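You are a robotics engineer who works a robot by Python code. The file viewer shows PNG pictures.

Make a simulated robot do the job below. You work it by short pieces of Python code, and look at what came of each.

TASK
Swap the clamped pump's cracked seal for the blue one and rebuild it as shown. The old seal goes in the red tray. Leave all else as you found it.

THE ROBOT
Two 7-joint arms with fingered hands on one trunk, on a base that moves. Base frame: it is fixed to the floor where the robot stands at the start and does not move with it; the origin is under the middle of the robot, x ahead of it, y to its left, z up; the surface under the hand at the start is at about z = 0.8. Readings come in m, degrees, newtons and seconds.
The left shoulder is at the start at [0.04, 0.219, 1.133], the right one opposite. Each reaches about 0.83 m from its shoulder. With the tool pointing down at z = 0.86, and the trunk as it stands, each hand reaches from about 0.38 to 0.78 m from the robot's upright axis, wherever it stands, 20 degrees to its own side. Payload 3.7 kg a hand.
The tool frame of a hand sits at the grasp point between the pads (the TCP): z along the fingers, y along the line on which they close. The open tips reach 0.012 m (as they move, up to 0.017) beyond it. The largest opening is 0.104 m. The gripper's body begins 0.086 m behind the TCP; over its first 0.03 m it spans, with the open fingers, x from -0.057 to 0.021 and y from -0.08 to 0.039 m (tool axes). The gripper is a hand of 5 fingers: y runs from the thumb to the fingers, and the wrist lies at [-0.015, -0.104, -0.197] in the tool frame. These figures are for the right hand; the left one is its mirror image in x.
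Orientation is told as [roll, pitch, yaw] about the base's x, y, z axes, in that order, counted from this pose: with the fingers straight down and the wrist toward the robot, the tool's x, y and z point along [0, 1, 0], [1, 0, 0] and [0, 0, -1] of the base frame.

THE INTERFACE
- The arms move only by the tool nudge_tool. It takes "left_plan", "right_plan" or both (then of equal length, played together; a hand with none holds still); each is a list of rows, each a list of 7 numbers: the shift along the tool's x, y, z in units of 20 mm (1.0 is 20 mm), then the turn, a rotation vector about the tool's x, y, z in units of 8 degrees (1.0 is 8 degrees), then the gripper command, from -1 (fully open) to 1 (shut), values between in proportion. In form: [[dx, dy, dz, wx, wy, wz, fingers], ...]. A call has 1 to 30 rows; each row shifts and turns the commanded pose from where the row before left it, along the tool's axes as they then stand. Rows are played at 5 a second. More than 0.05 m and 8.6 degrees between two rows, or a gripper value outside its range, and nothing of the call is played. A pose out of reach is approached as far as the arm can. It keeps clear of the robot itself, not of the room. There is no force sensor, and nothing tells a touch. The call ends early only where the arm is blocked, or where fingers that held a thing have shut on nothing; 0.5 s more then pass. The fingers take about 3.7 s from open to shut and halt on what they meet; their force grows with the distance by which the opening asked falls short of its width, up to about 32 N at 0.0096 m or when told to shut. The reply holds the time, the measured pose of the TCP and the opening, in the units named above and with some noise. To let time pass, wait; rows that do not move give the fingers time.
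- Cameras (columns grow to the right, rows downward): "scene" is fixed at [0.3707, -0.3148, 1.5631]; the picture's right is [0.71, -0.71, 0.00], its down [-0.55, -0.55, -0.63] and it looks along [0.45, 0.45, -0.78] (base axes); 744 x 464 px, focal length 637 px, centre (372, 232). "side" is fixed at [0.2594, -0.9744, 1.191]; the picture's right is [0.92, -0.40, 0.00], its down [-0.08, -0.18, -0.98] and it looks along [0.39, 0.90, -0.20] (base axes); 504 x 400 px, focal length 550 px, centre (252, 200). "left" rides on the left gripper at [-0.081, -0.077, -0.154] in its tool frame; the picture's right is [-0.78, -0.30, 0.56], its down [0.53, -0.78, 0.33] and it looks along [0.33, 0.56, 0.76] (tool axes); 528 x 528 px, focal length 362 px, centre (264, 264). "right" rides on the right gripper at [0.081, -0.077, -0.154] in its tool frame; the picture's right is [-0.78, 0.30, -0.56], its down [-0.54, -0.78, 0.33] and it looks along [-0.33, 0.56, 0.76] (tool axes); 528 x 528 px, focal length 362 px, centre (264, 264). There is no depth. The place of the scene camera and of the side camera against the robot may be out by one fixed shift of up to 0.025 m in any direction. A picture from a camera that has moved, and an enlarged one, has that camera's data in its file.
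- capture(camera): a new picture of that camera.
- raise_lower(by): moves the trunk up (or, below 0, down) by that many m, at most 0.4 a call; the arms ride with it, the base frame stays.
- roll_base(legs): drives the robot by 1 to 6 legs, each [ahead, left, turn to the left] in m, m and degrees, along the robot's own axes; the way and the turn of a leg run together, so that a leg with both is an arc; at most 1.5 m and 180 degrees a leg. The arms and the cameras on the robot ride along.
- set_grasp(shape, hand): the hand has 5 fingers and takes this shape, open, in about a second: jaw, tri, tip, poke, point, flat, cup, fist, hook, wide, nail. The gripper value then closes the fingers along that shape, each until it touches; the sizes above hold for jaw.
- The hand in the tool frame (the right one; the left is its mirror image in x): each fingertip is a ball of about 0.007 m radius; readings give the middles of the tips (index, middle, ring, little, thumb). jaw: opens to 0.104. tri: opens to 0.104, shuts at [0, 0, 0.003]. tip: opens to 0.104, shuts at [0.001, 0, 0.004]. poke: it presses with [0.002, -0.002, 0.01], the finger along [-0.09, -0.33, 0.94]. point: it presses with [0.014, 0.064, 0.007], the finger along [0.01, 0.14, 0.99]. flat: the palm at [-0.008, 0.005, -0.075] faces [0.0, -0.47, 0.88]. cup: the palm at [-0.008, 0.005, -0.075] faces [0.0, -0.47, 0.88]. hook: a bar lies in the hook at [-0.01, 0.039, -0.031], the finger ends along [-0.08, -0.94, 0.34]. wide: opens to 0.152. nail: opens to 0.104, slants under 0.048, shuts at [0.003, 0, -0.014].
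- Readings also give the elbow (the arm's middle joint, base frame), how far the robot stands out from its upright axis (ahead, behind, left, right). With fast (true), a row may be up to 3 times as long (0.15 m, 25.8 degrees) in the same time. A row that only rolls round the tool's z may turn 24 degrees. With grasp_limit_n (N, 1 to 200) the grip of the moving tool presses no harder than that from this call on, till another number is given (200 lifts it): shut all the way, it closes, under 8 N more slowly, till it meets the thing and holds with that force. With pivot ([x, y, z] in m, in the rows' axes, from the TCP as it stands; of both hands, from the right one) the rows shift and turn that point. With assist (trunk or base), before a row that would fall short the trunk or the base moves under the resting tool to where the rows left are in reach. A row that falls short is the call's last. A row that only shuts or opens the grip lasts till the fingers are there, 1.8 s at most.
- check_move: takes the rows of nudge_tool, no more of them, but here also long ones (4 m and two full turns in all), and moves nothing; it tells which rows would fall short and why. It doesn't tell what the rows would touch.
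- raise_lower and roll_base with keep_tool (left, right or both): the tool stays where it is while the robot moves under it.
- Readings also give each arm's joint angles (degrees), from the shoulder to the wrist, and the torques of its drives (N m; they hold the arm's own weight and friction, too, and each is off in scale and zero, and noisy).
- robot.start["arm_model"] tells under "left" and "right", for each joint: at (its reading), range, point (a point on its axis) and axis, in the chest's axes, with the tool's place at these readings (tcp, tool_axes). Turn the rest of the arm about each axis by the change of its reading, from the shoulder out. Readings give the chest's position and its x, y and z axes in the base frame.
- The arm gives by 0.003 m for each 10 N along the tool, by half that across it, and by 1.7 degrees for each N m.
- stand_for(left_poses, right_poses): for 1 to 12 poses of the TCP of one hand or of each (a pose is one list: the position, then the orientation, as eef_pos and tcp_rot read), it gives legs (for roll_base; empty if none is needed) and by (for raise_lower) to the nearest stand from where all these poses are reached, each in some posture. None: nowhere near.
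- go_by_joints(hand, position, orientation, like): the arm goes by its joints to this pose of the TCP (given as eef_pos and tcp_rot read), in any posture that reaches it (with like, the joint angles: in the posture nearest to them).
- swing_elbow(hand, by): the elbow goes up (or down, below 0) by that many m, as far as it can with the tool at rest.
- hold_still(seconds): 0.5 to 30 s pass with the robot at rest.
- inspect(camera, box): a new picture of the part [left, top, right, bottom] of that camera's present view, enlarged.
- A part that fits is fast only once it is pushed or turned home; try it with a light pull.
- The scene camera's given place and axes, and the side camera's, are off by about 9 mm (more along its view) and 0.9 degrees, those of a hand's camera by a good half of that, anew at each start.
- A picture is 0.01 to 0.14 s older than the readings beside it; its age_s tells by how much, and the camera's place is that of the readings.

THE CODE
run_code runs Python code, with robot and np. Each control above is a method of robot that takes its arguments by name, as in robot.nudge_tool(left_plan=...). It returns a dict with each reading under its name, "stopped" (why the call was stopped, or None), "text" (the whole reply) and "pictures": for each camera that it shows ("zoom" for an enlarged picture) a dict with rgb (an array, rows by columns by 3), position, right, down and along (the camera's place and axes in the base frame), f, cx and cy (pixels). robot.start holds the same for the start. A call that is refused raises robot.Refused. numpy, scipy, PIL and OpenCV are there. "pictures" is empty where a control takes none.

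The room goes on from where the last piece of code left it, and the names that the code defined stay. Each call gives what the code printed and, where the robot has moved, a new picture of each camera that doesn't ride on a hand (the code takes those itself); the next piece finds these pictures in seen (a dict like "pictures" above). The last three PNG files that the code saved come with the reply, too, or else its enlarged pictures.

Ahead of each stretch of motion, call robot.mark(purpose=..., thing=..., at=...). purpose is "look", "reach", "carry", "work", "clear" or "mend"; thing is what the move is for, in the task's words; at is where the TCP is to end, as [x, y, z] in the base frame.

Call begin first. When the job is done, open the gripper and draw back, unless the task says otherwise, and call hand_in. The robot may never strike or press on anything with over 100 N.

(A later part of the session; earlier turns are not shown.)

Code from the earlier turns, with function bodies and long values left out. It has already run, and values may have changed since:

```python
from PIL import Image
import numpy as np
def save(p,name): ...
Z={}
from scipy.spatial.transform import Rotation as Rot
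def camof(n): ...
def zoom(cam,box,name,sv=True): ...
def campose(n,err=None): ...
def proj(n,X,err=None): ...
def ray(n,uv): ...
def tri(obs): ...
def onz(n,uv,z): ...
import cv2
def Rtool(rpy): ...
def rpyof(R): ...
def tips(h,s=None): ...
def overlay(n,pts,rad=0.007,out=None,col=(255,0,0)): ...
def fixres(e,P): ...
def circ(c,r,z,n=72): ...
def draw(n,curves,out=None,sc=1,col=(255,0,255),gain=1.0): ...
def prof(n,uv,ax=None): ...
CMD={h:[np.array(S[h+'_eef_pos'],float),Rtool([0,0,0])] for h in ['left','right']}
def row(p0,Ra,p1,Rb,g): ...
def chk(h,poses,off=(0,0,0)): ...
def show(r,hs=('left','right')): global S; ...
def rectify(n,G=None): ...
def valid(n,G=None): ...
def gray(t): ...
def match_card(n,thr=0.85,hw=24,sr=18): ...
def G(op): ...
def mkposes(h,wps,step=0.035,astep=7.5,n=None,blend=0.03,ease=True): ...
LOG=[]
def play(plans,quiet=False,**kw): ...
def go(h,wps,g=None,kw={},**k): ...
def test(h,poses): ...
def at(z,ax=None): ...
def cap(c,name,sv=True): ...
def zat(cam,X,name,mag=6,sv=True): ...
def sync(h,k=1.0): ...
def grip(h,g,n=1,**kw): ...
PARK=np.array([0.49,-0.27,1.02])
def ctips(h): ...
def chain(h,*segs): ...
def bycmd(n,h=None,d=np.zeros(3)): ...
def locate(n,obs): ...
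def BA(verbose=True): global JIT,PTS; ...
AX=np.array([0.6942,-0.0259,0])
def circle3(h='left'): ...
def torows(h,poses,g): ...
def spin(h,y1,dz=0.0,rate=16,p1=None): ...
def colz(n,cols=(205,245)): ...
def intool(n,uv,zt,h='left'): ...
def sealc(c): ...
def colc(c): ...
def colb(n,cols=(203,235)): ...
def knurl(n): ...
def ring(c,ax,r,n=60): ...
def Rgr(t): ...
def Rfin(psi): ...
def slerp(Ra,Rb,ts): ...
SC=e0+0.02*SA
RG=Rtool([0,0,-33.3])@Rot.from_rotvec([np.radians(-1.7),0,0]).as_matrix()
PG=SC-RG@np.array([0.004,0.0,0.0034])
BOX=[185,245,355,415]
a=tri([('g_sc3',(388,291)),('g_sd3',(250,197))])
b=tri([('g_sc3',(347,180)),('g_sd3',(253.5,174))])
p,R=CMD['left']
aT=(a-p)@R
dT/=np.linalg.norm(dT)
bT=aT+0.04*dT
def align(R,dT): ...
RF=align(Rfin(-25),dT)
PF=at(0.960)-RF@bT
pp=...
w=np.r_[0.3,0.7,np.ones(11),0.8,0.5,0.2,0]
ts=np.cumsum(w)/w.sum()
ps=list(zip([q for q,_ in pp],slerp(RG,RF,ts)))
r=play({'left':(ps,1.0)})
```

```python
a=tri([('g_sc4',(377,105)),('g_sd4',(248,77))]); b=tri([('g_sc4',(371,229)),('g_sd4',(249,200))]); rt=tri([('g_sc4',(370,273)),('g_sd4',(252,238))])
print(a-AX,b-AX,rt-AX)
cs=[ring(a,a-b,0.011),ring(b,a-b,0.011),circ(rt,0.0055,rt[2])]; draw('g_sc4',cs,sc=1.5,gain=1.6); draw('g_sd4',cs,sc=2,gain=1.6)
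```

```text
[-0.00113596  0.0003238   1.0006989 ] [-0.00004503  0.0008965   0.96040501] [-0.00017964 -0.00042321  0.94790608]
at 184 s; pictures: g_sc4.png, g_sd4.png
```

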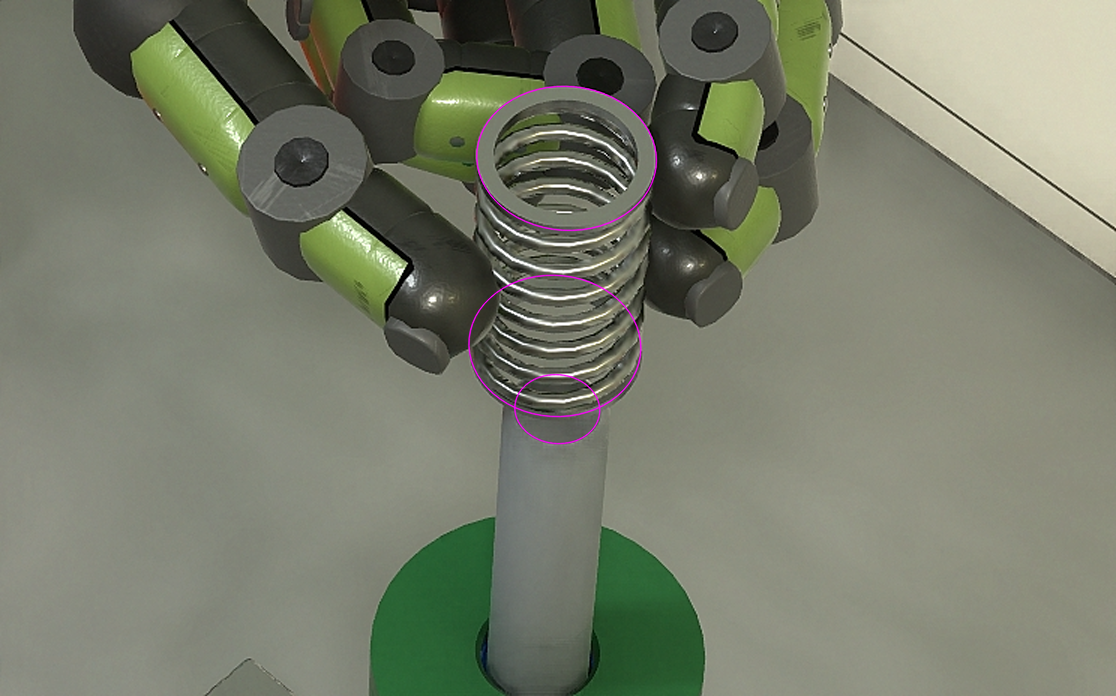

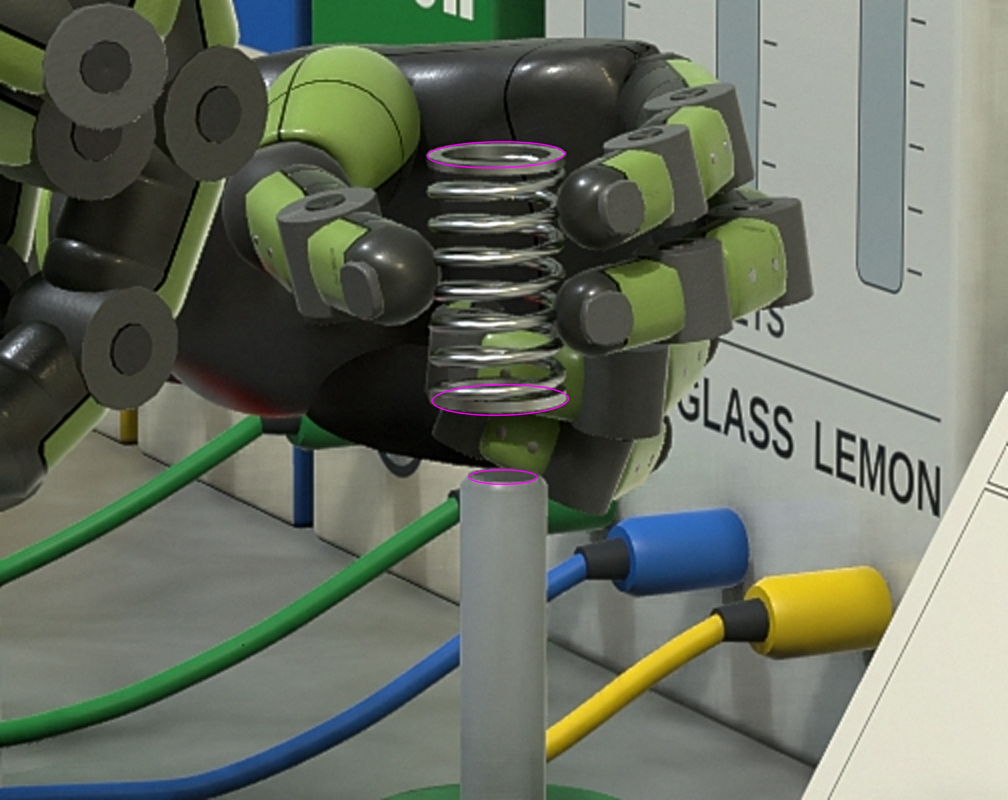

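```python
p,R=CMD['left']; bT=(b-p)@R; d2=(b-a)@R; d2/=np.linalg.norm(d2); dT=0.75*d2+0.25*dT; dT/=np.linalg.norm(dT)
RF=align(R,dT); RA=(rt+AX)/2
ps=[(at(z,RA)-RF@bT,RF) for z in (0.957,0.953,0.950,0.947,0.943,0.938)]
r=play({'left':(ps,1.0)}); print(r['left_elbow'])
zoom('left',BOX,'g_l5'); zat('scene',at(0.95),'g_sc5',6);  zat('side',at(0.94),'g_sd5',6)
```

```text
t 185.6 stopped None chest [0.1519, -0.0399, 1.1323]
left [0.6946, -0.0254, 0.962] [-89.8, -3.6, -25.0] open 0.0184 dev mm [-1.4 -0.4  1.1]
  tips [[-0.0092, 0.0159, 0.004], [0.0081, 0.0145, 0.0042], [0.0241, -0.0061, -0.0639], [0.0371, -0.0057, -0.0693], [-0.0001, -0.0182, 0.0028]]
  q [47.1, 26.4, -46.2, 67.1, 139.0, -53.1, -2.5] tau [14.31, 0.26, 6.49, 6.42, 0.92, 0.13, -0.24]
{"left joints allow a turn about the tool's z of": [50.0, -110.0]}
[0.4103, 0.308, 0.9452]
at 186 s; pictures: scene, side, g_l5.png, g_sc5.png, g_sd5.png
```

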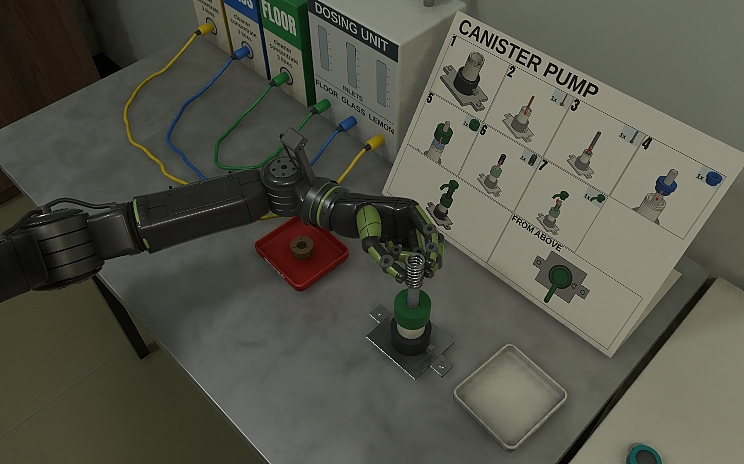

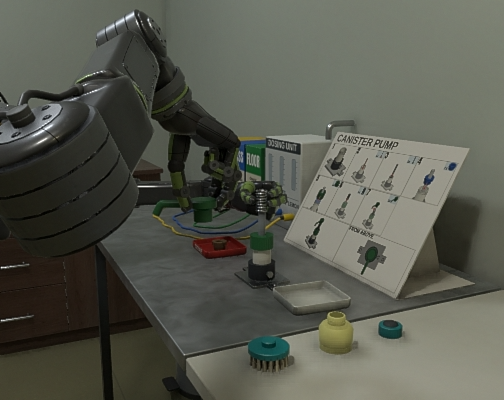

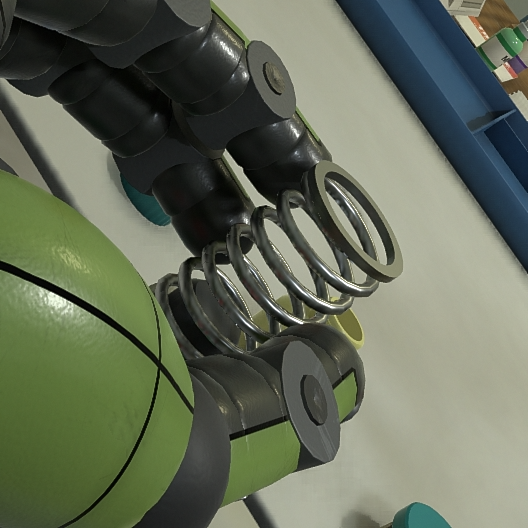

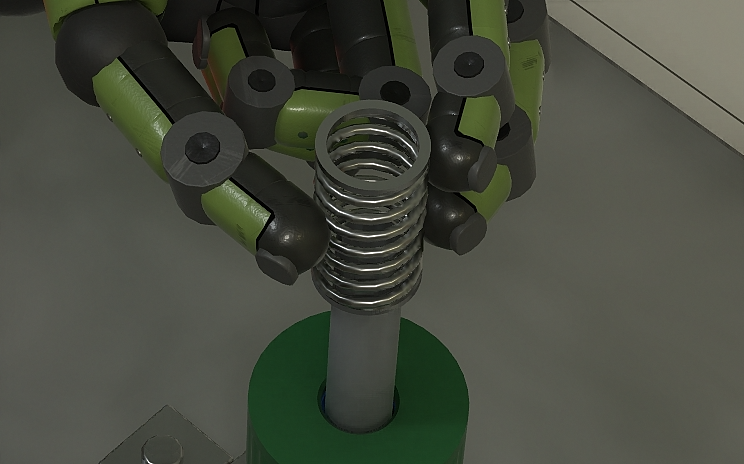

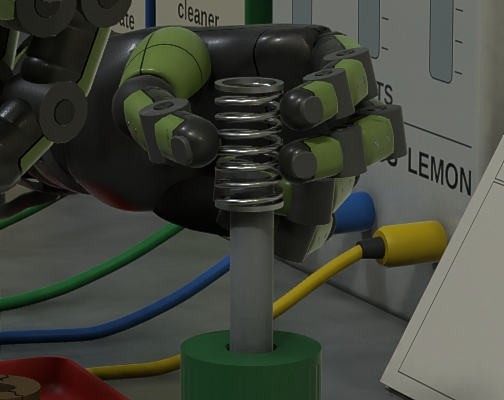

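```python
CMD['left'][0]=CMD['left'][0]+[-0.0005,0.0002,0]
ps=[(at(z,RA)-RF@bT,RF) for z in (0.933,0.925,0.915,0.905,0.898,0.894,0.8912)]
r=play({'left':(ps,1.0)}); print(r['left_elbow'])
zat('side',at(0.91),'g_sd6',6)
assert not r['stopped']
robot.mark(purpose='clear',thing='spring',at=[0.68,0.16,0.99])
grip('left',G(0.042))
zat('scene',at(0.92),'g_sc7',6);  zat('side',at(0.91),'g_sd7',6)
```

```text
t 187.3 stopped None chest [0.1518, -0.04, 1.1323]
left [0.6954, -0.0258, 0.9142] [-89.8, -3.6, -25.0] open 0.0184 dev mm [-0.6 -0.8  0.1]
  tips [[-0.0092, 0.0159, 0.004], [0.0081, 0.0145, 0.0042], [0.0241, -0.0061, -0.0639], [0.0371, -0.0057, -0.0693], [-0.0001, -0.0182, 0.0028]]
  q [44.4, 22.7, -44.5, 59.4, 138.8, -57.3, -9.4] tau [13.66, -0.12, 5.82, 6.39, 0.94, -0.04, -0.27]
{"left joints allow a turn about the tool's z of": [40.0, -100.0]}
[0.4089, 0.2901, 0.931]
t 188.8 stopped None chest [0.1518, -0.04, 1.1323]
left [0.6955, -0.0256, 0.9141] [-89.8, -3.6, -25.0] open 0.0426 dev mm [-0.5 -0.6 -0. ]
  tips [[-0.0086, 0.028, 0.0042], [0.0089, 0.028, 0.0036], [0.025, -0.0071, -0.0562], [0.0361, -0.0093, -0.063], [0.0003, -0.0304, 0.0026]]
  q [44.4, 22.7, -44.5, 59.4, 138.8, -57.3, -9.4] tau [14.17, 0.46, 5.56, 6.59, 0.92, 0.02, -0.24]
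{"left joints allow a turn about the tool's z of": [40.0, -100.0]}
at 189 s; pictures: scene, side, g_sd6.png, g_sc7.png, g_sd7.png
```

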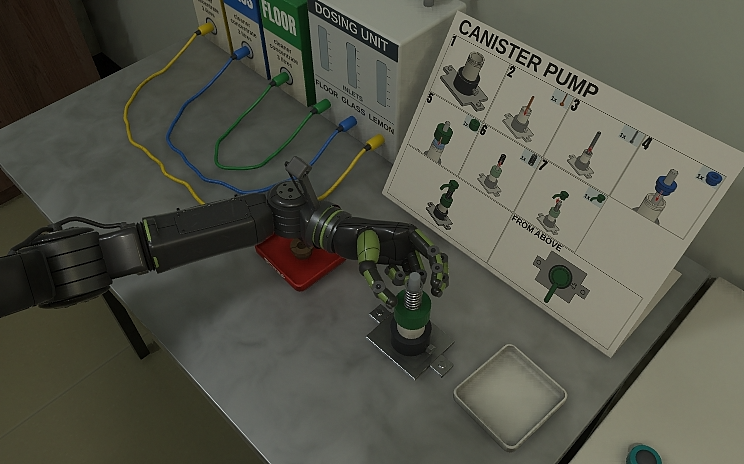

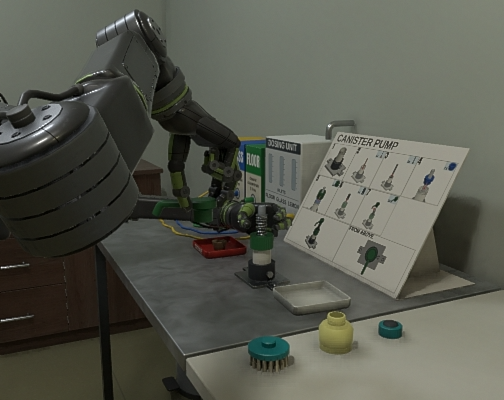

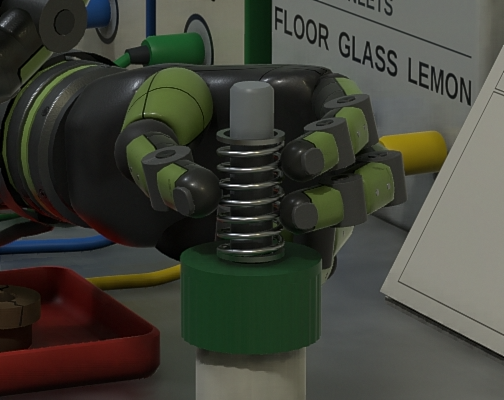

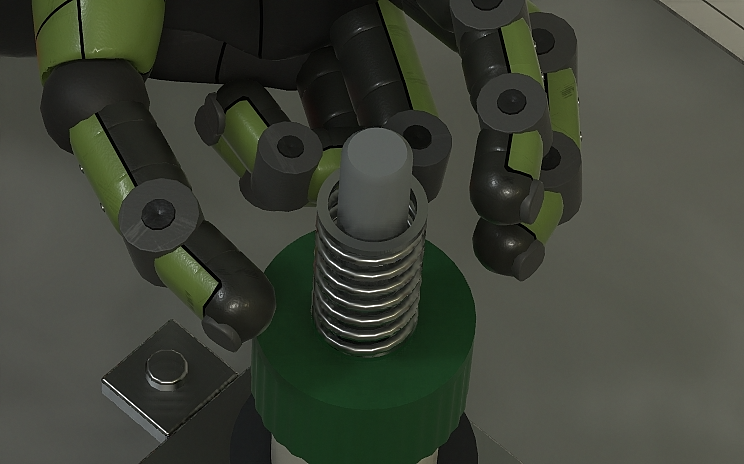

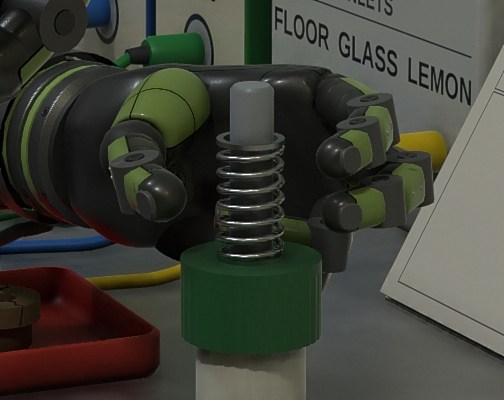

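```python
print('spring top',prof('g_sd7',(217,137)),prof('g_sd7',(285,137)),'rod',tri([('g_sd7',(252,85)),('g_sc7',(377,152))]))
zoom('right',[40,230,340,528],'hd_r'); Image.fromarray(np.clip(cv2.resize(Z['hd_r']['rgb'],None,fx=2,fy=2,interpolation=cv2.INTER_CUBIC)*1.6,0,255).astype(np.uint8)).save('hd_r.png')
zat('side',PARK+[-0.02,0,-0.01],'hd_sd',5)
```

```text
spring top (np.float64(-0.011), np.float64(0.9308)) (np.float64(0.011), np.float64(0.9308)) rod [ 0.69415404 -0.02631207  0.94799206]
at 189 s; pictures: hd_r.png, hd_sd.png
```

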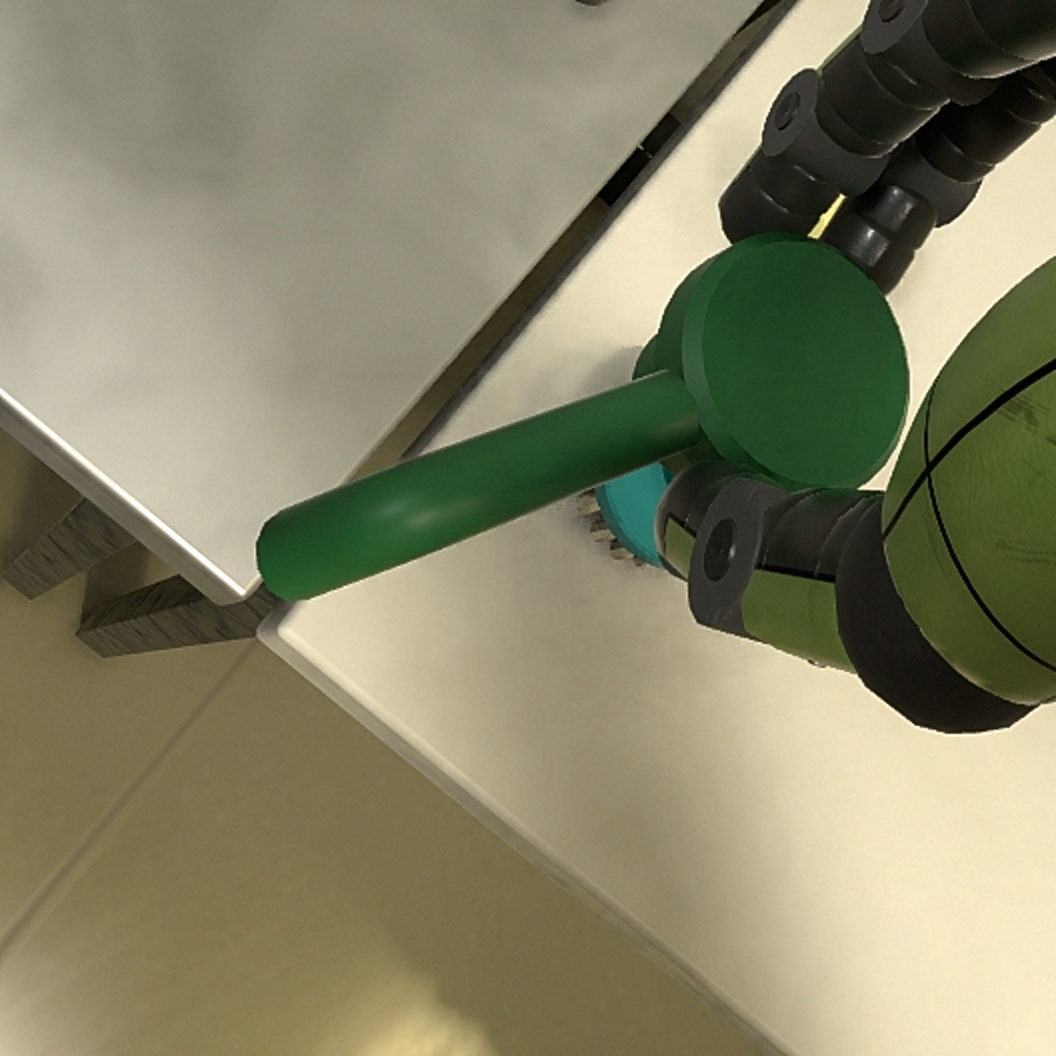

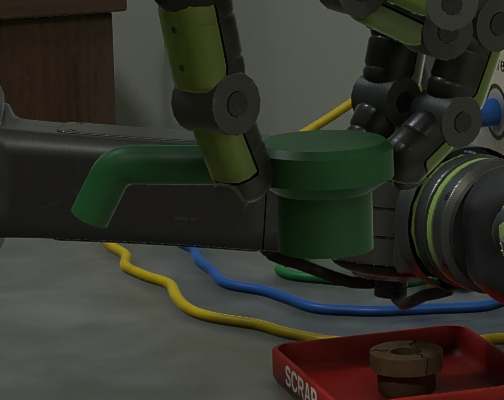

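```python
hc=intool('hd_r',(401.5,181.5),-0.002,'right'); sp=intool('hd_r',(215,252.5),0.006,'right'); print(hc,sp)
v=Rtool([0,0,47])@(sp-hc); az=np.degrees(np.arctan2(v[1],v[0]))%360; print('spout az at yaw47',az)
v=onz('h_r',(0,358),0.953)-onz('h_r',(286.5,262.5),0.9616); print('orig az',np.degrees(np.arctan2(v[1],v[0]))%360)
tgt=np.degrees(np.arctan2(*(PTS['boltL']-PTS['boltR'])[[1,0]]))+90; YR=47+tgt-az; print(tgt,YR)
print([ (r['right_eef_pos']) for r in LOG[-3:]],CMD['right'][0])
LP=np.array([0.585,0.14,0.985])
p0=CMD['left'][0]
pl=mkposes('left',[(p0-0.075*RF[:,2]+[0,0,0.02],rpyof(RF)),(LP,rpyof(RF))],blend=0.035); print(len(pl),test('left',pl))
PH=at(0.990)-Rtool([0,0,YR])@np.array([hc[0],hc[1],0])
pr=mkposes('right',[(PH+[0,0,0.022],YR),(PH,YR)],blend=[(0.04,0.01)],step=0.03); print(len(pr),test('right',pr+[(PH-[0,0,0.035],pr[-1][1])]))
```

```text
[-0.00161629 -0.00123852 -0.002     ] [ 0.03560206 -0.03827226  0.006     ]
spout az at yaw47 181.85755178064207
orig az 180.40301870379474
180.9829061409002 46.12535436025814
[[0.4918, -0.2699, 1.022], [0.4918, -0.2699, 1.022], [0.4918, -0.2699, 1.022]] [ 0.49 -0.27  1.02]
9 every row is in reach
13 every row is in reach
at 189 s; pictures: scene, side
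```

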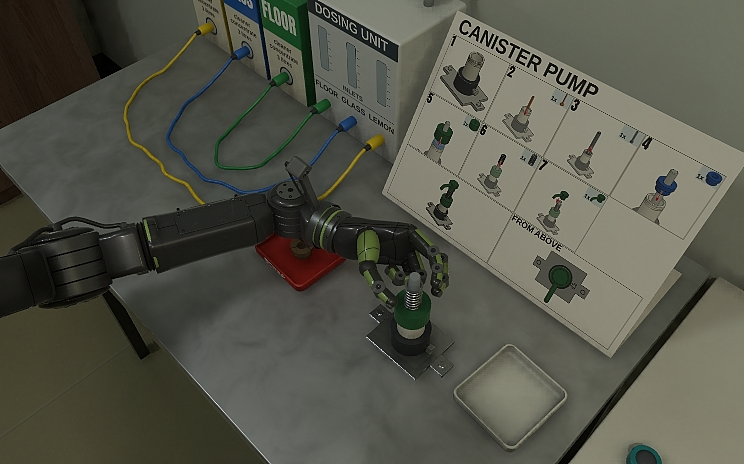

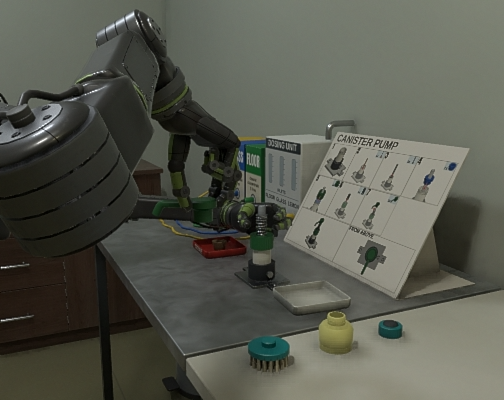

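```python
robot.mark(purpose='carry',thing='pump head',at=[0.694,-0.025,0.96])
CMD['right'][0]=CMD['right'][0]+[0.0005,0.0005,0.001]
pr=mkposes('right',[(PH+[0,0,0.022],YR),(PH-[0,0,0.003],YR)],blend=[(0.04,0.01)],step=0.03)
r=play({'left':(pl,[G(0.042)]*2+[-1.0]*(len(pl)-2)),'right':(pr,1.0)}); print(r['left_elbow'])
zat('side',at(0.96),'j_sd',6); zat('left',at(0.96),'j_l',5); zat('scene',at(0.95),'j_sc',6)
```

```text
t 192.7 stopped None chest [0.1528, -0.0379, 1.131]
left [0.5843, 0.1411, 0.9837] [-90.1, -3.5, -24.9] open 0.1009 dev mm [-0.7  1.1 -1.3]
  tips [[-0.0085, 0.0568, 0.0044], [0.0084, 0.0592, 0.0037], [0.0247, -0.007, -0.055], [0.0367, -0.0081, -0.0616], [0.0005, -0.0596, 0.0016]]
  q [21.9, 50.4, -21.2, 91.4, 143.0, -63.5, 2.7] tau [8.19, 7.02, 6.95, 6.07, 1.08, 0.39, -0.27]
right [0.6955, -0.0226, 0.9865] [0.4, 0.2, 46.1] open 0.0298 dev mm [ 1.6  1.3 -0.5]
  tips [[0.0079, 0.0205, 0.0038], [-0.0104, 0.0212, 0.0034], [-0.0246, -0.0041, -0.0661], [-0.0371, -0.0048, -0.0707], [0.0, -0.025, 0.0028]]
  q [77.5, 18.7, -61.8, 87.1, -114.0, 77.1, -164.2] tau [16.88, -0.04, 5.77, 2.15, -0.17, -0.72, 0.11]
{"left joints allow a turn about the tool's z of": [90.0, -130.0], "right joints allow a turn about the tool's z of": [140.0, 0.0]}
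[0.2846, 0.4201, 0.9486]
at 193 s; pictures: scene, side, j_sd.png, j_l.png, j_sc.png
```

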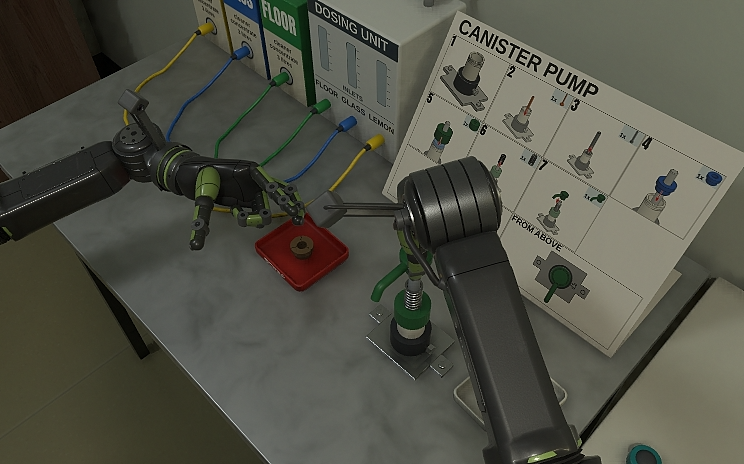

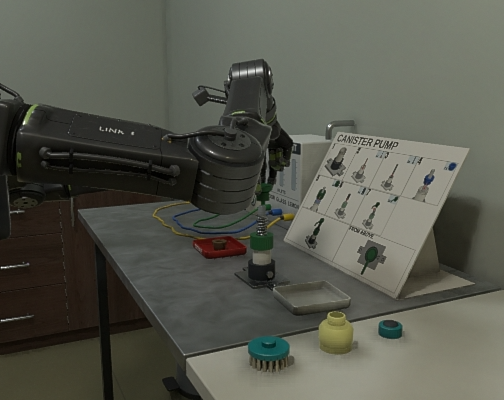

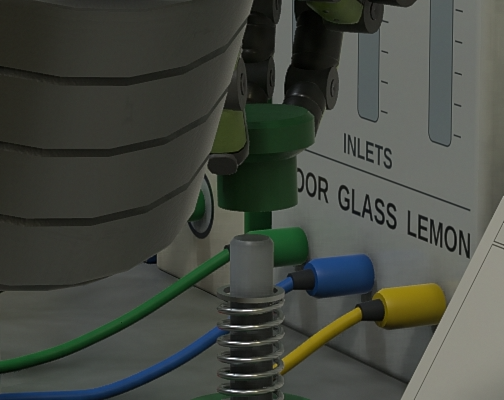

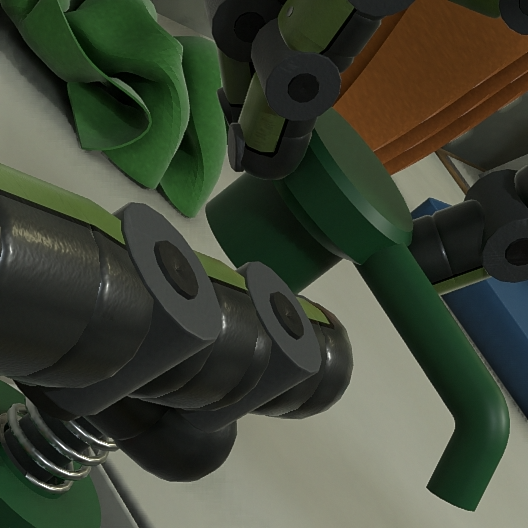

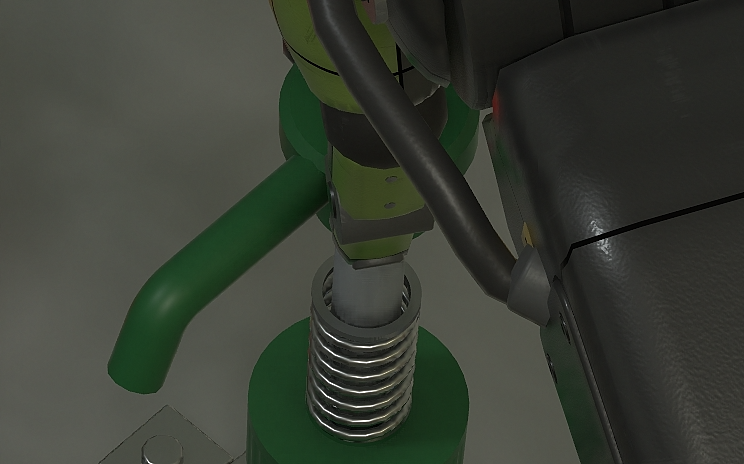

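```python
RA=np.array([0.6941,-0.0263,0])
print('side neck',prof('j_sd',(217,203),RA),prof('j_sd',(297,203),RA),'disc',prof('j_sd',(315,117),RA),'scene disc',prof('j_sc',(279,112),RA),prof('j_sc',(479,125),RA))
def headc(c): return [circ(c,0.019,c[2]-0.002),circ(c,0.019,c[2]-0.0096),circ(c,0.013,c[2]-0.030)]
H0=at(0.9895,RA)+0.0016*np.array([0.91,-0.42,0])
zat('left',at(0.94),'j_l',2.8); zat('right',at(0.92),'j_r',2.2)
cs=headc(H0)+[circ(AX,0.023,0.8902),circ(AX,0.023,0.8646)]
draw('j_l',cs,sc=2,gain=1.7); draw('j_r',cs+[circ(PTS[k],0.005,PTS[k][2]) for k in('boltL','boltR')],sc=2,gain=1.7); draw('j_sc',cs,sc=1.5,gain=1.8)
```

```text
side neck (np.float64(-0.0111), np.float64(0.9596)) (np.float64(0.0147), np.float64(0.9596)) disc (np.float64(0.0203), np.float64(0.9878)) scene disc (np.float64(-0.0191), np.float64(0.9873)) (np.float64(0.0185), np.float64(0.988))
at 193 s; pictures: j_l.png, j_r.png, j_sc.png
```

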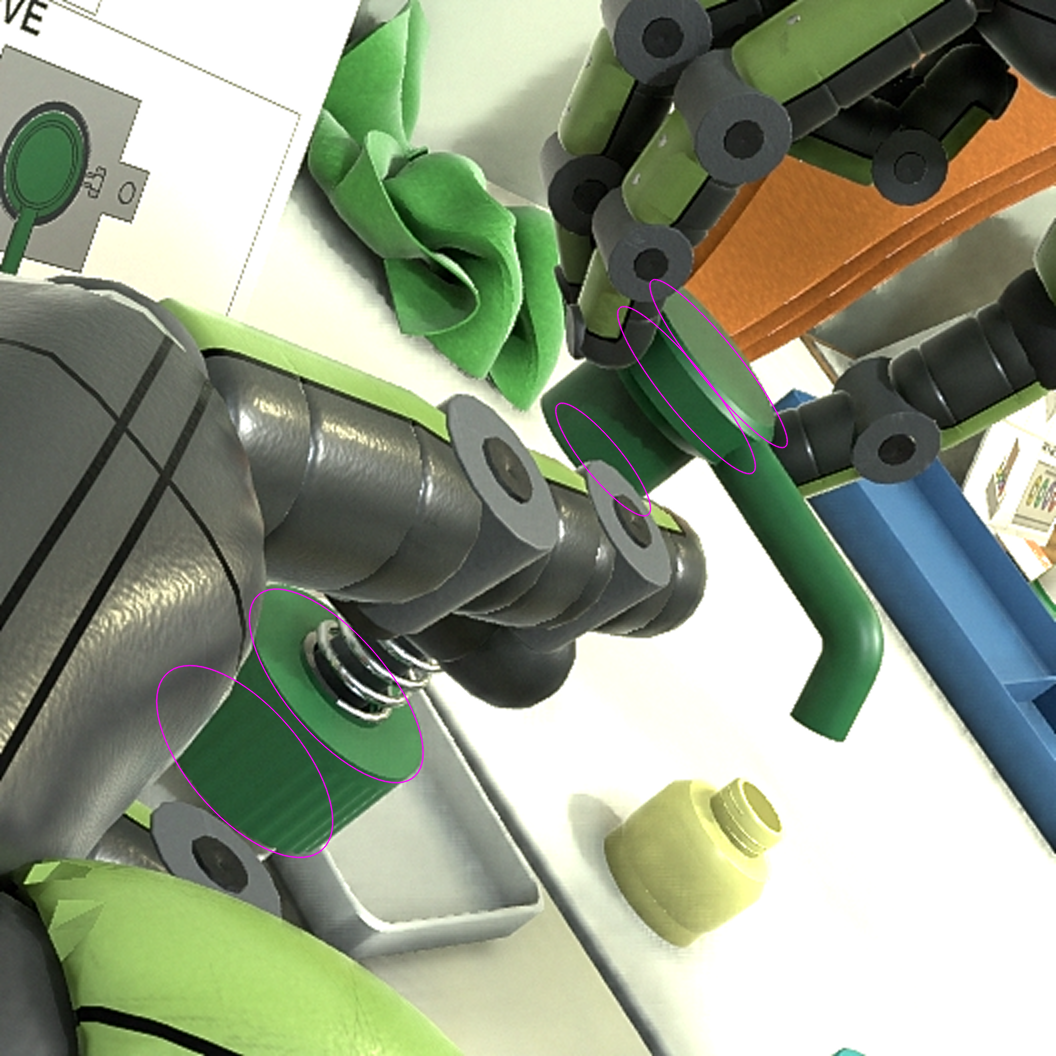

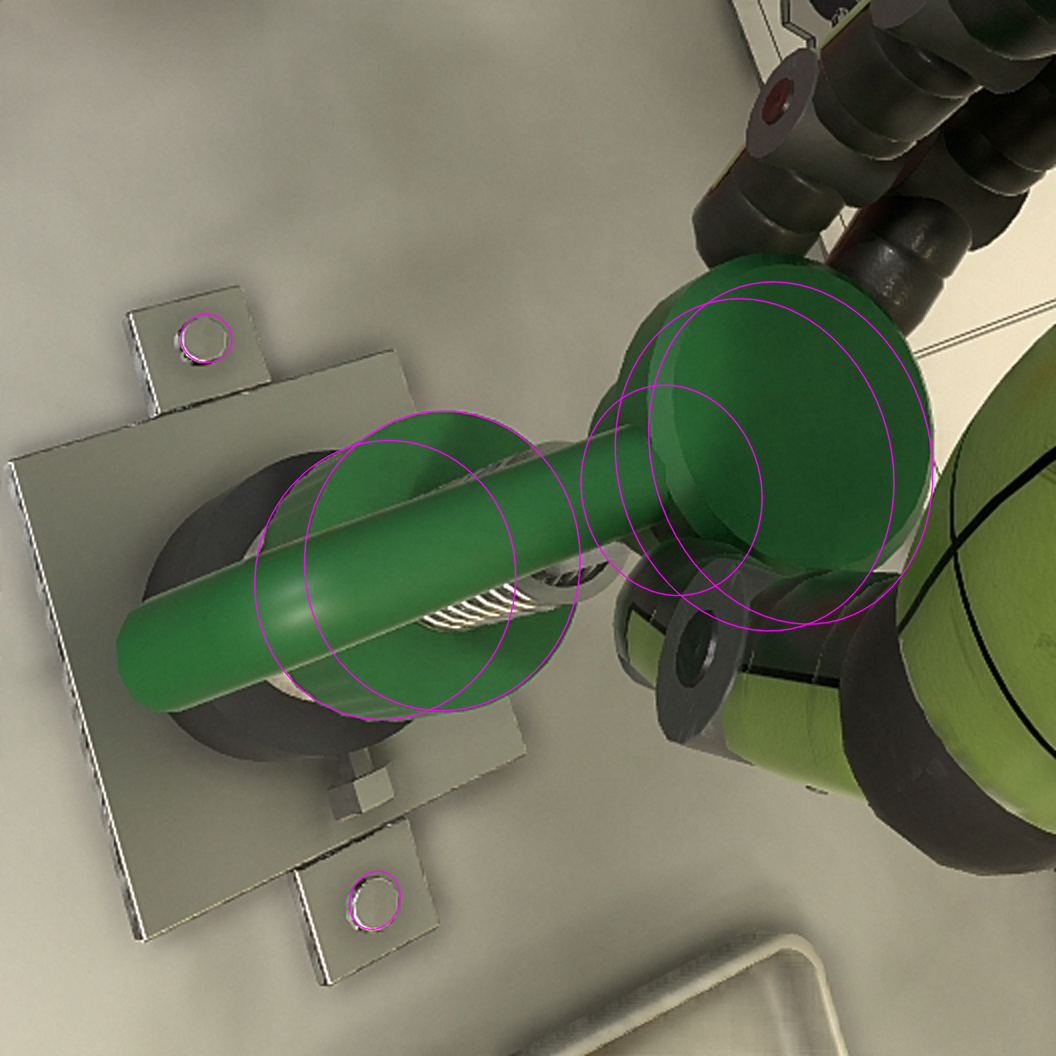

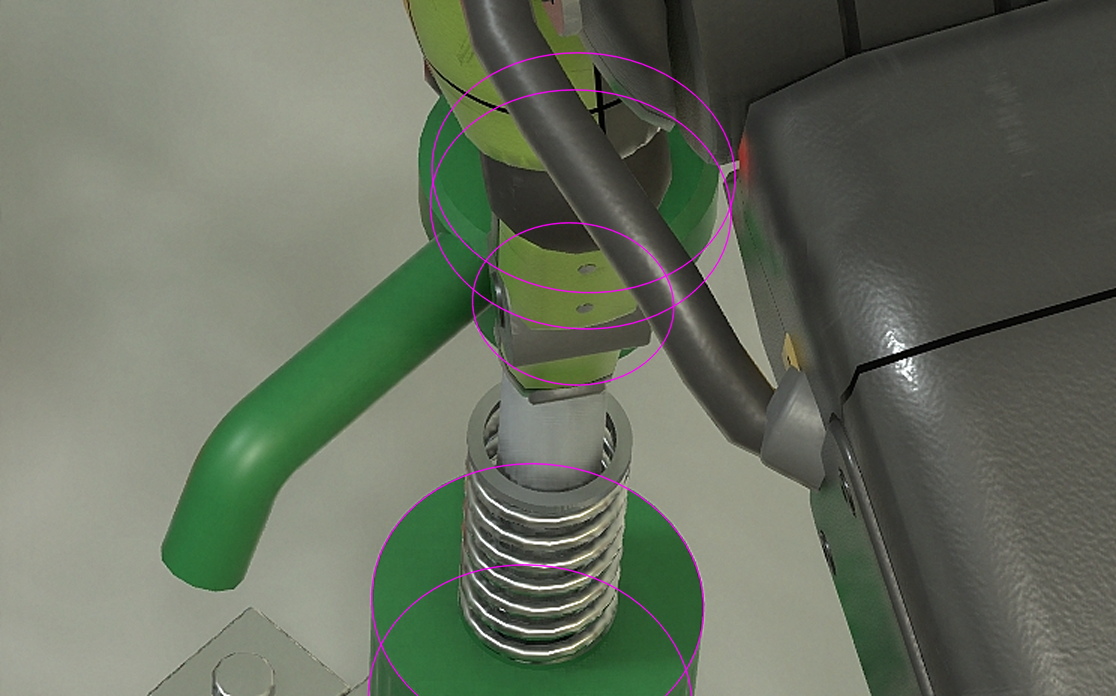

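```python
RR=CMD['right'][1]
CMD['right'][0]=at(0.9596,RA)+[0.0028,0.0022,0]   # from here on: the middle of the neck's lower face
play({'right':([(at(0.955,RA)+[0.0008,0.0006,0],RR),(at(0.9505,RA),RR)],1.0)})
zat('side',at(0.96),'j_sd1',6); zat('left',at(0.94),'j_l1',2.8,False); zat('right',at(0.92),'j_r1',2.2); zat('scene',at(0.95),'j_sc1',6)
cs=headc(at(0.9805,RA))+[circ(AX,0.023,0.8902)]
draw('j_sd1',cs,sc=2,gain=1.7); draw('j_r1',cs,sc=2,gain=1.7); draw('j_sc1',cs,sc=1.5,gain=1.8)
```

```text
t 193.3 stopped None chest [0.1528, -0.038, 1.131]
right [0.6918, -0.0256, 0.9764] [0.6, 0.2, 46.0] open 0.0298 dev mm [-2.3  0.7 25.9]
  tips [[0.0079, 0.0205, 0.0038], [-0.0104, 0.0212, 0.0034], [-0.0246, -0.0041, -0.0661], [-0.0371, -0.0048, -0.0707], [0.0, -0.025, 0.0028]]
  q [76.3, 19.7, -62.2, 88.7, -114.6, 76.5, -163.6] tau [16.73, 0.15, 5.9, 2.37, -0.2, -0.79, 0.11]
{"right joints allow a turn about the tool's z of": [140.0, 0.0]}
at 193 s; pictures: scene, side, j_sd1.png, j_r1.png, j_sc1.png
```

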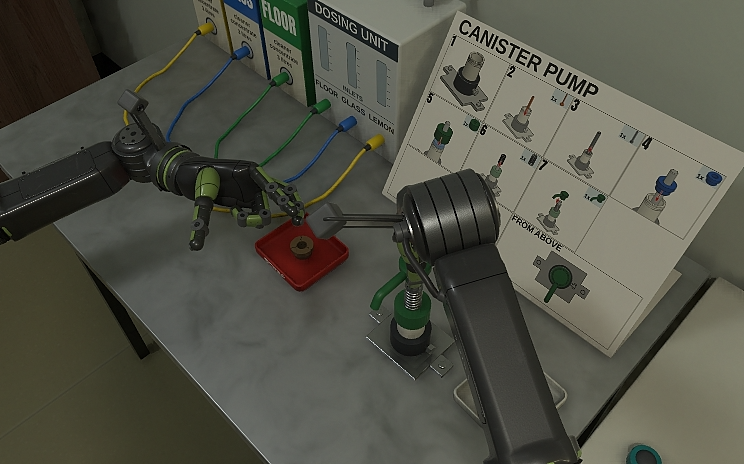

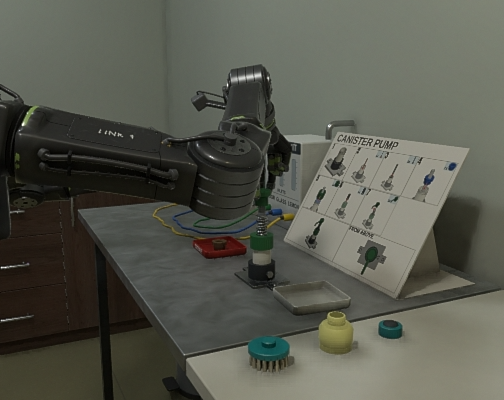

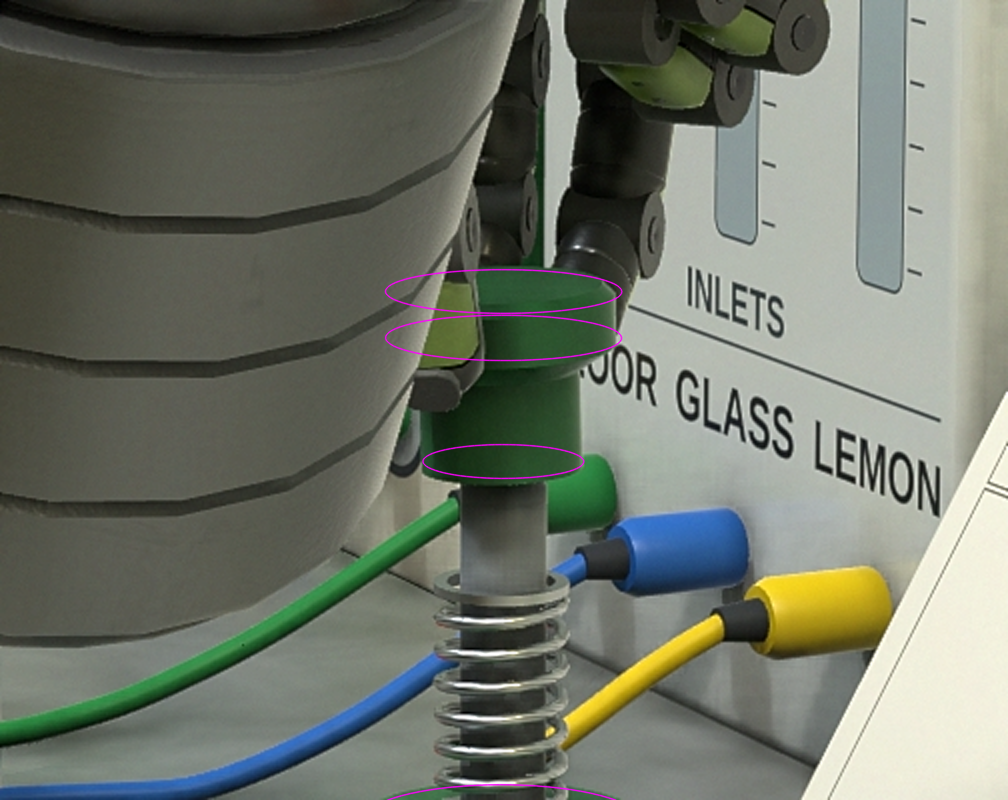

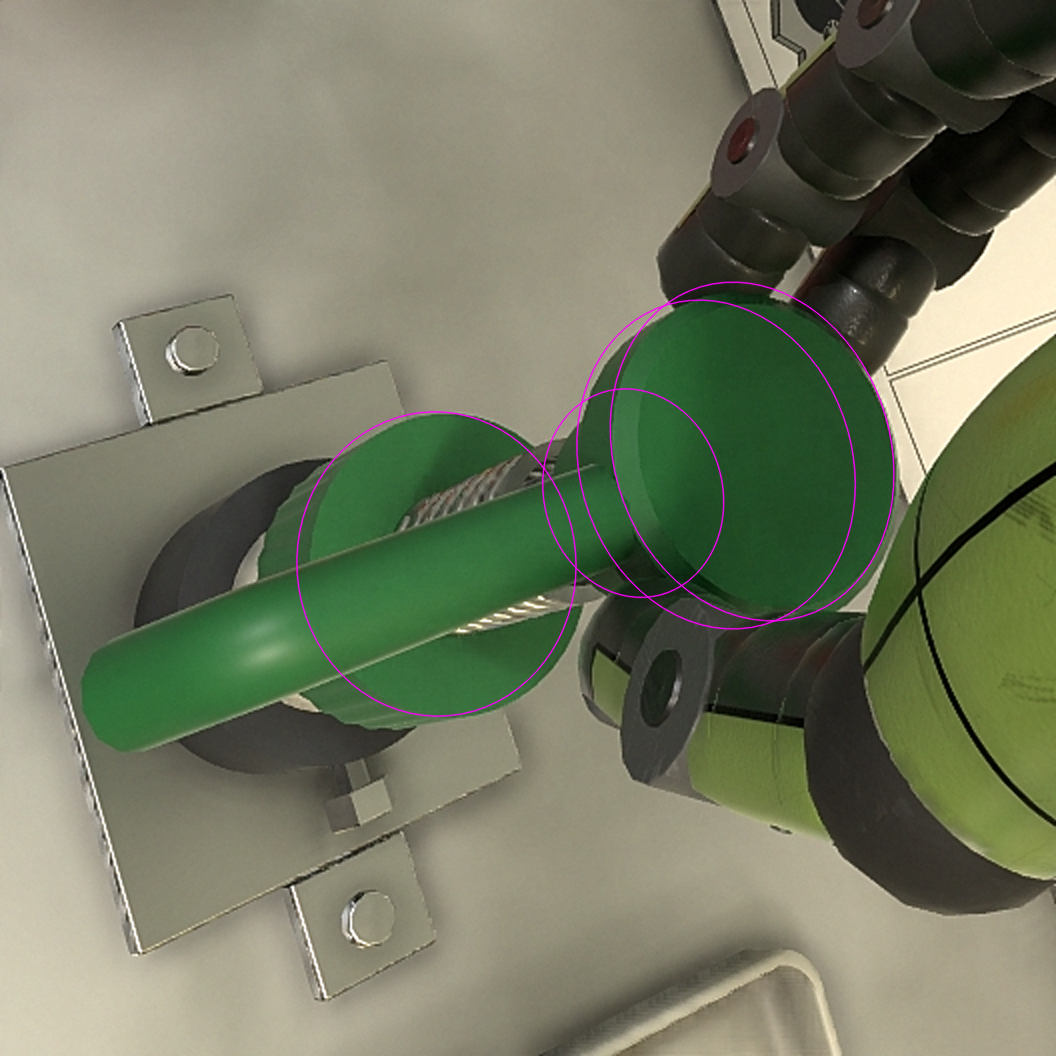

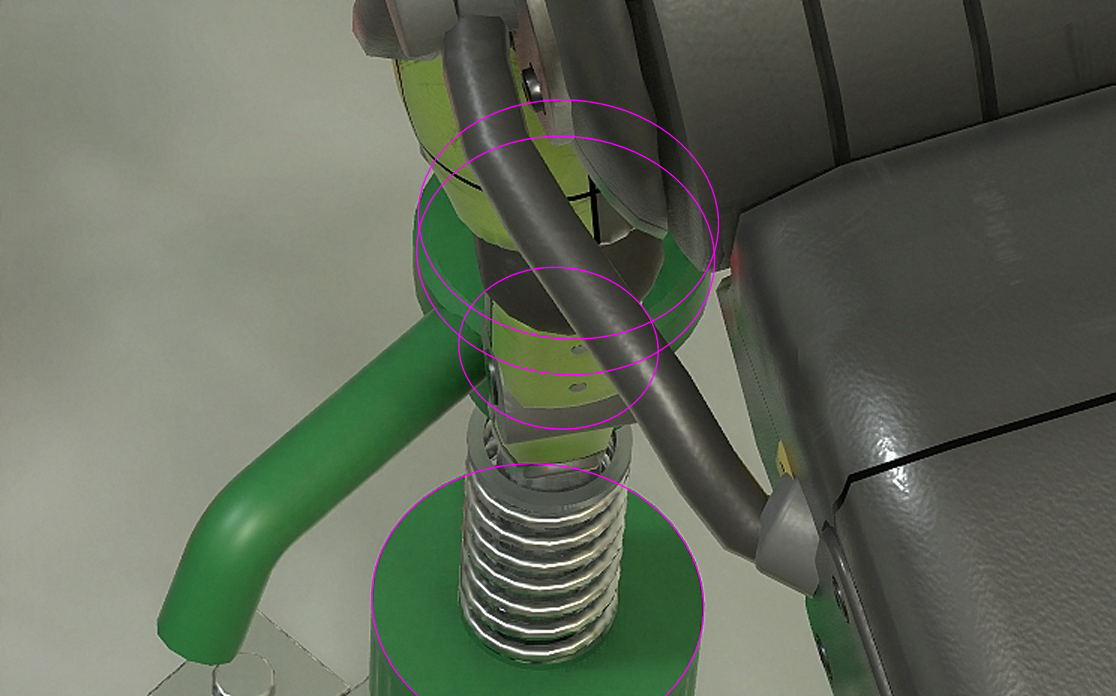

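```python
CMD['right'][0]=CMD['right'][0]+[-0.0007,-0.0002,-0.001]
play({'right':([(at(z,RA),RR) for z in (0.9475,0.945,0.942,0.938,0.9345,0.932)],1.0)})
zat('side',at(0.94),'j_sd2',6); zat('right',at(0.95),'j_r2',2.5)
cs=headc(at(0.9616,RA)); draw('j_sd2',cs,sc=2,gain=1.7)
```

```text
t 195.0 stopped None chest [0.1499, -0.0372, 1.1327]
right [0.6914, -0.0231, 0.9647] [0.4, -0.2, 46.1] open 0.029 dev mm [-2.7  3.2 32.7]
  tips [[0.0079, 0.0205, 0.0038], [-0.0094, 0.0222, 0.0026], [-0.0246, -0.0041, -0.0661], [-0.0371, -0.0048, -0.0707], [-0.0012, -0.0253, 0.0031]]
  q [75.0, 19.8, -63.0, 89.0, -115.7, 74.9, -163.4] tau [13.16, 0.49, 3.6, 1.09, 0.06, -0.2, 0.08]
{"right joints allow a turn about the tool's z of": [140.0, 0.0]}
at 195 s; pictures: scene, side, j_r2.png, j_sd2.png
```

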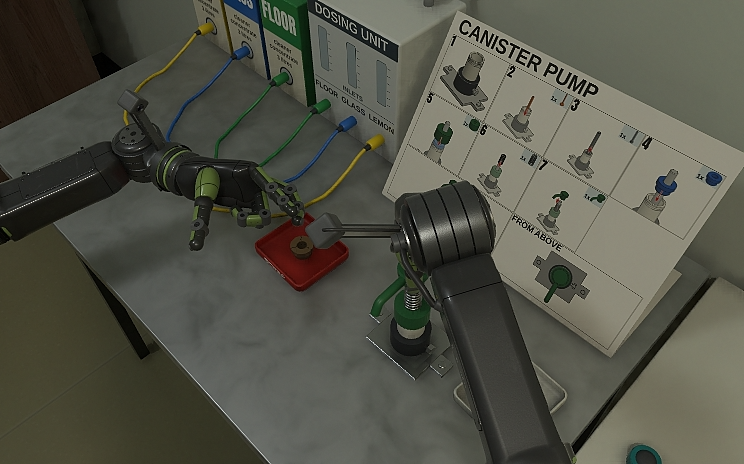

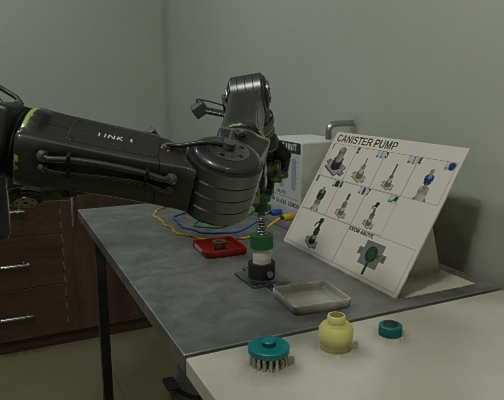

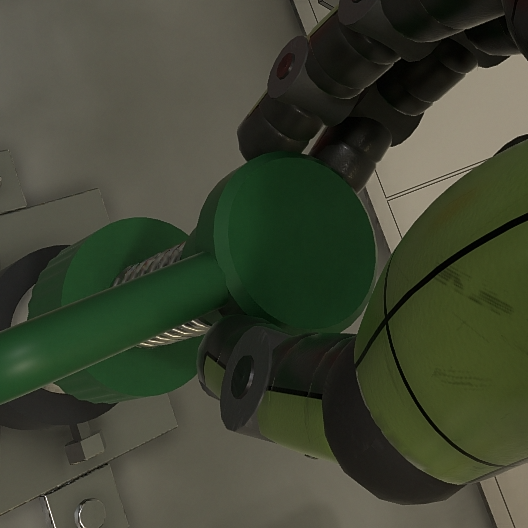

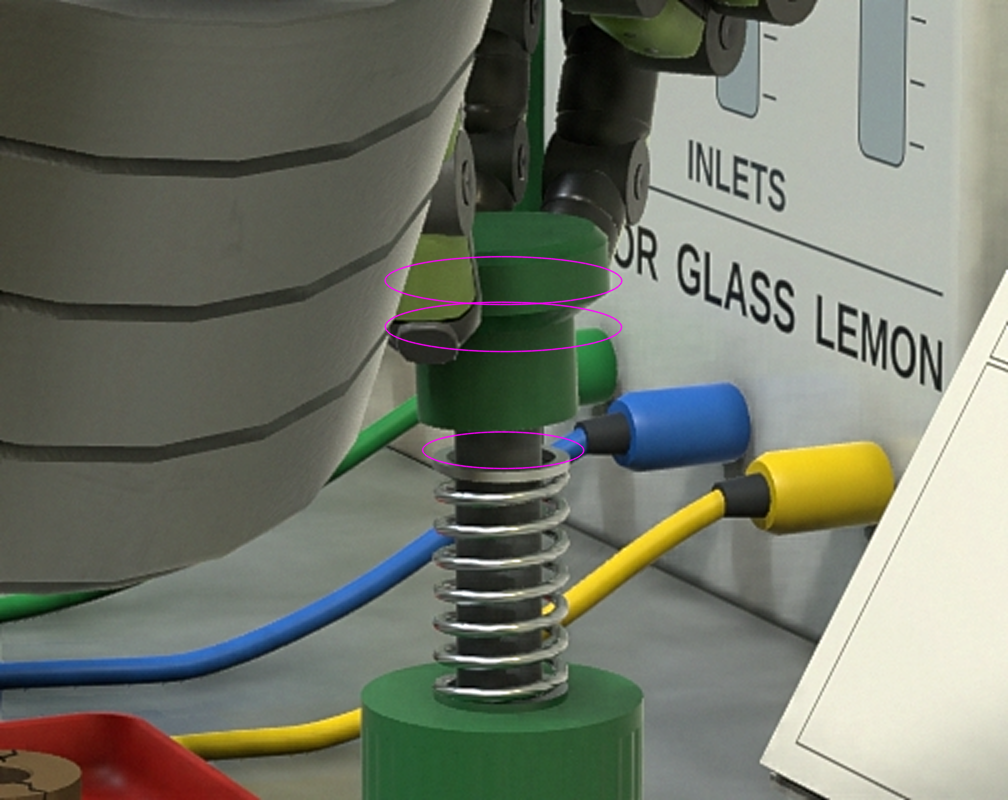

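```python
robot.mark(purpose='work',thing='pump head',at=[0.694,-0.026,0.957])
o=np.array([0.0015,-0.0022,0])
play({'right':([(at(z,RA)+o*k,RR) for z,k in ((0.932,0.4),(0.9315,0.7),(0.930,0.85),(0.9285,1),(0.927,1))],1.0)},grasp_limit_n=26)
zat('side',at(0.94),'j_sd3',6); zat('right',at(0.95),'j_r3',2.5); zat('left',at(0.95),'j_l3',3.5)
draw('j_sd3',cs,sc=2,gain=1.7)
```

```text
t 196.2 stopped None chest [0.1502, -0.0374, 1.1327]
right [0.694, -0.0248, 0.9633] [0.3, 0.0, 46.2] open 0.0272 dev mm [-1.6  3.7 36.3]
  tips [[0.0076, 0.0185, 0.0042], [-0.0094, 0.0222, 0.0026], [-0.0246, -0.0041, -0.0661], [-0.0371, -0.0053, -0.0707], [-0.0005, -0.0231, 0.0026]]
  q [74.9, 19.9, -63.1, 88.4, -115.5, 74.6, -164.3] tau [10.6, 1.27, 2.0, 0.38, -0.26, 0.22, -0.08]
{"right joints allow a turn about the tool's z of": [140.0, 0.0]}
at 196 s; pictures: scene, side, j_r3.png, j_l3.png, j_sd3.png
```

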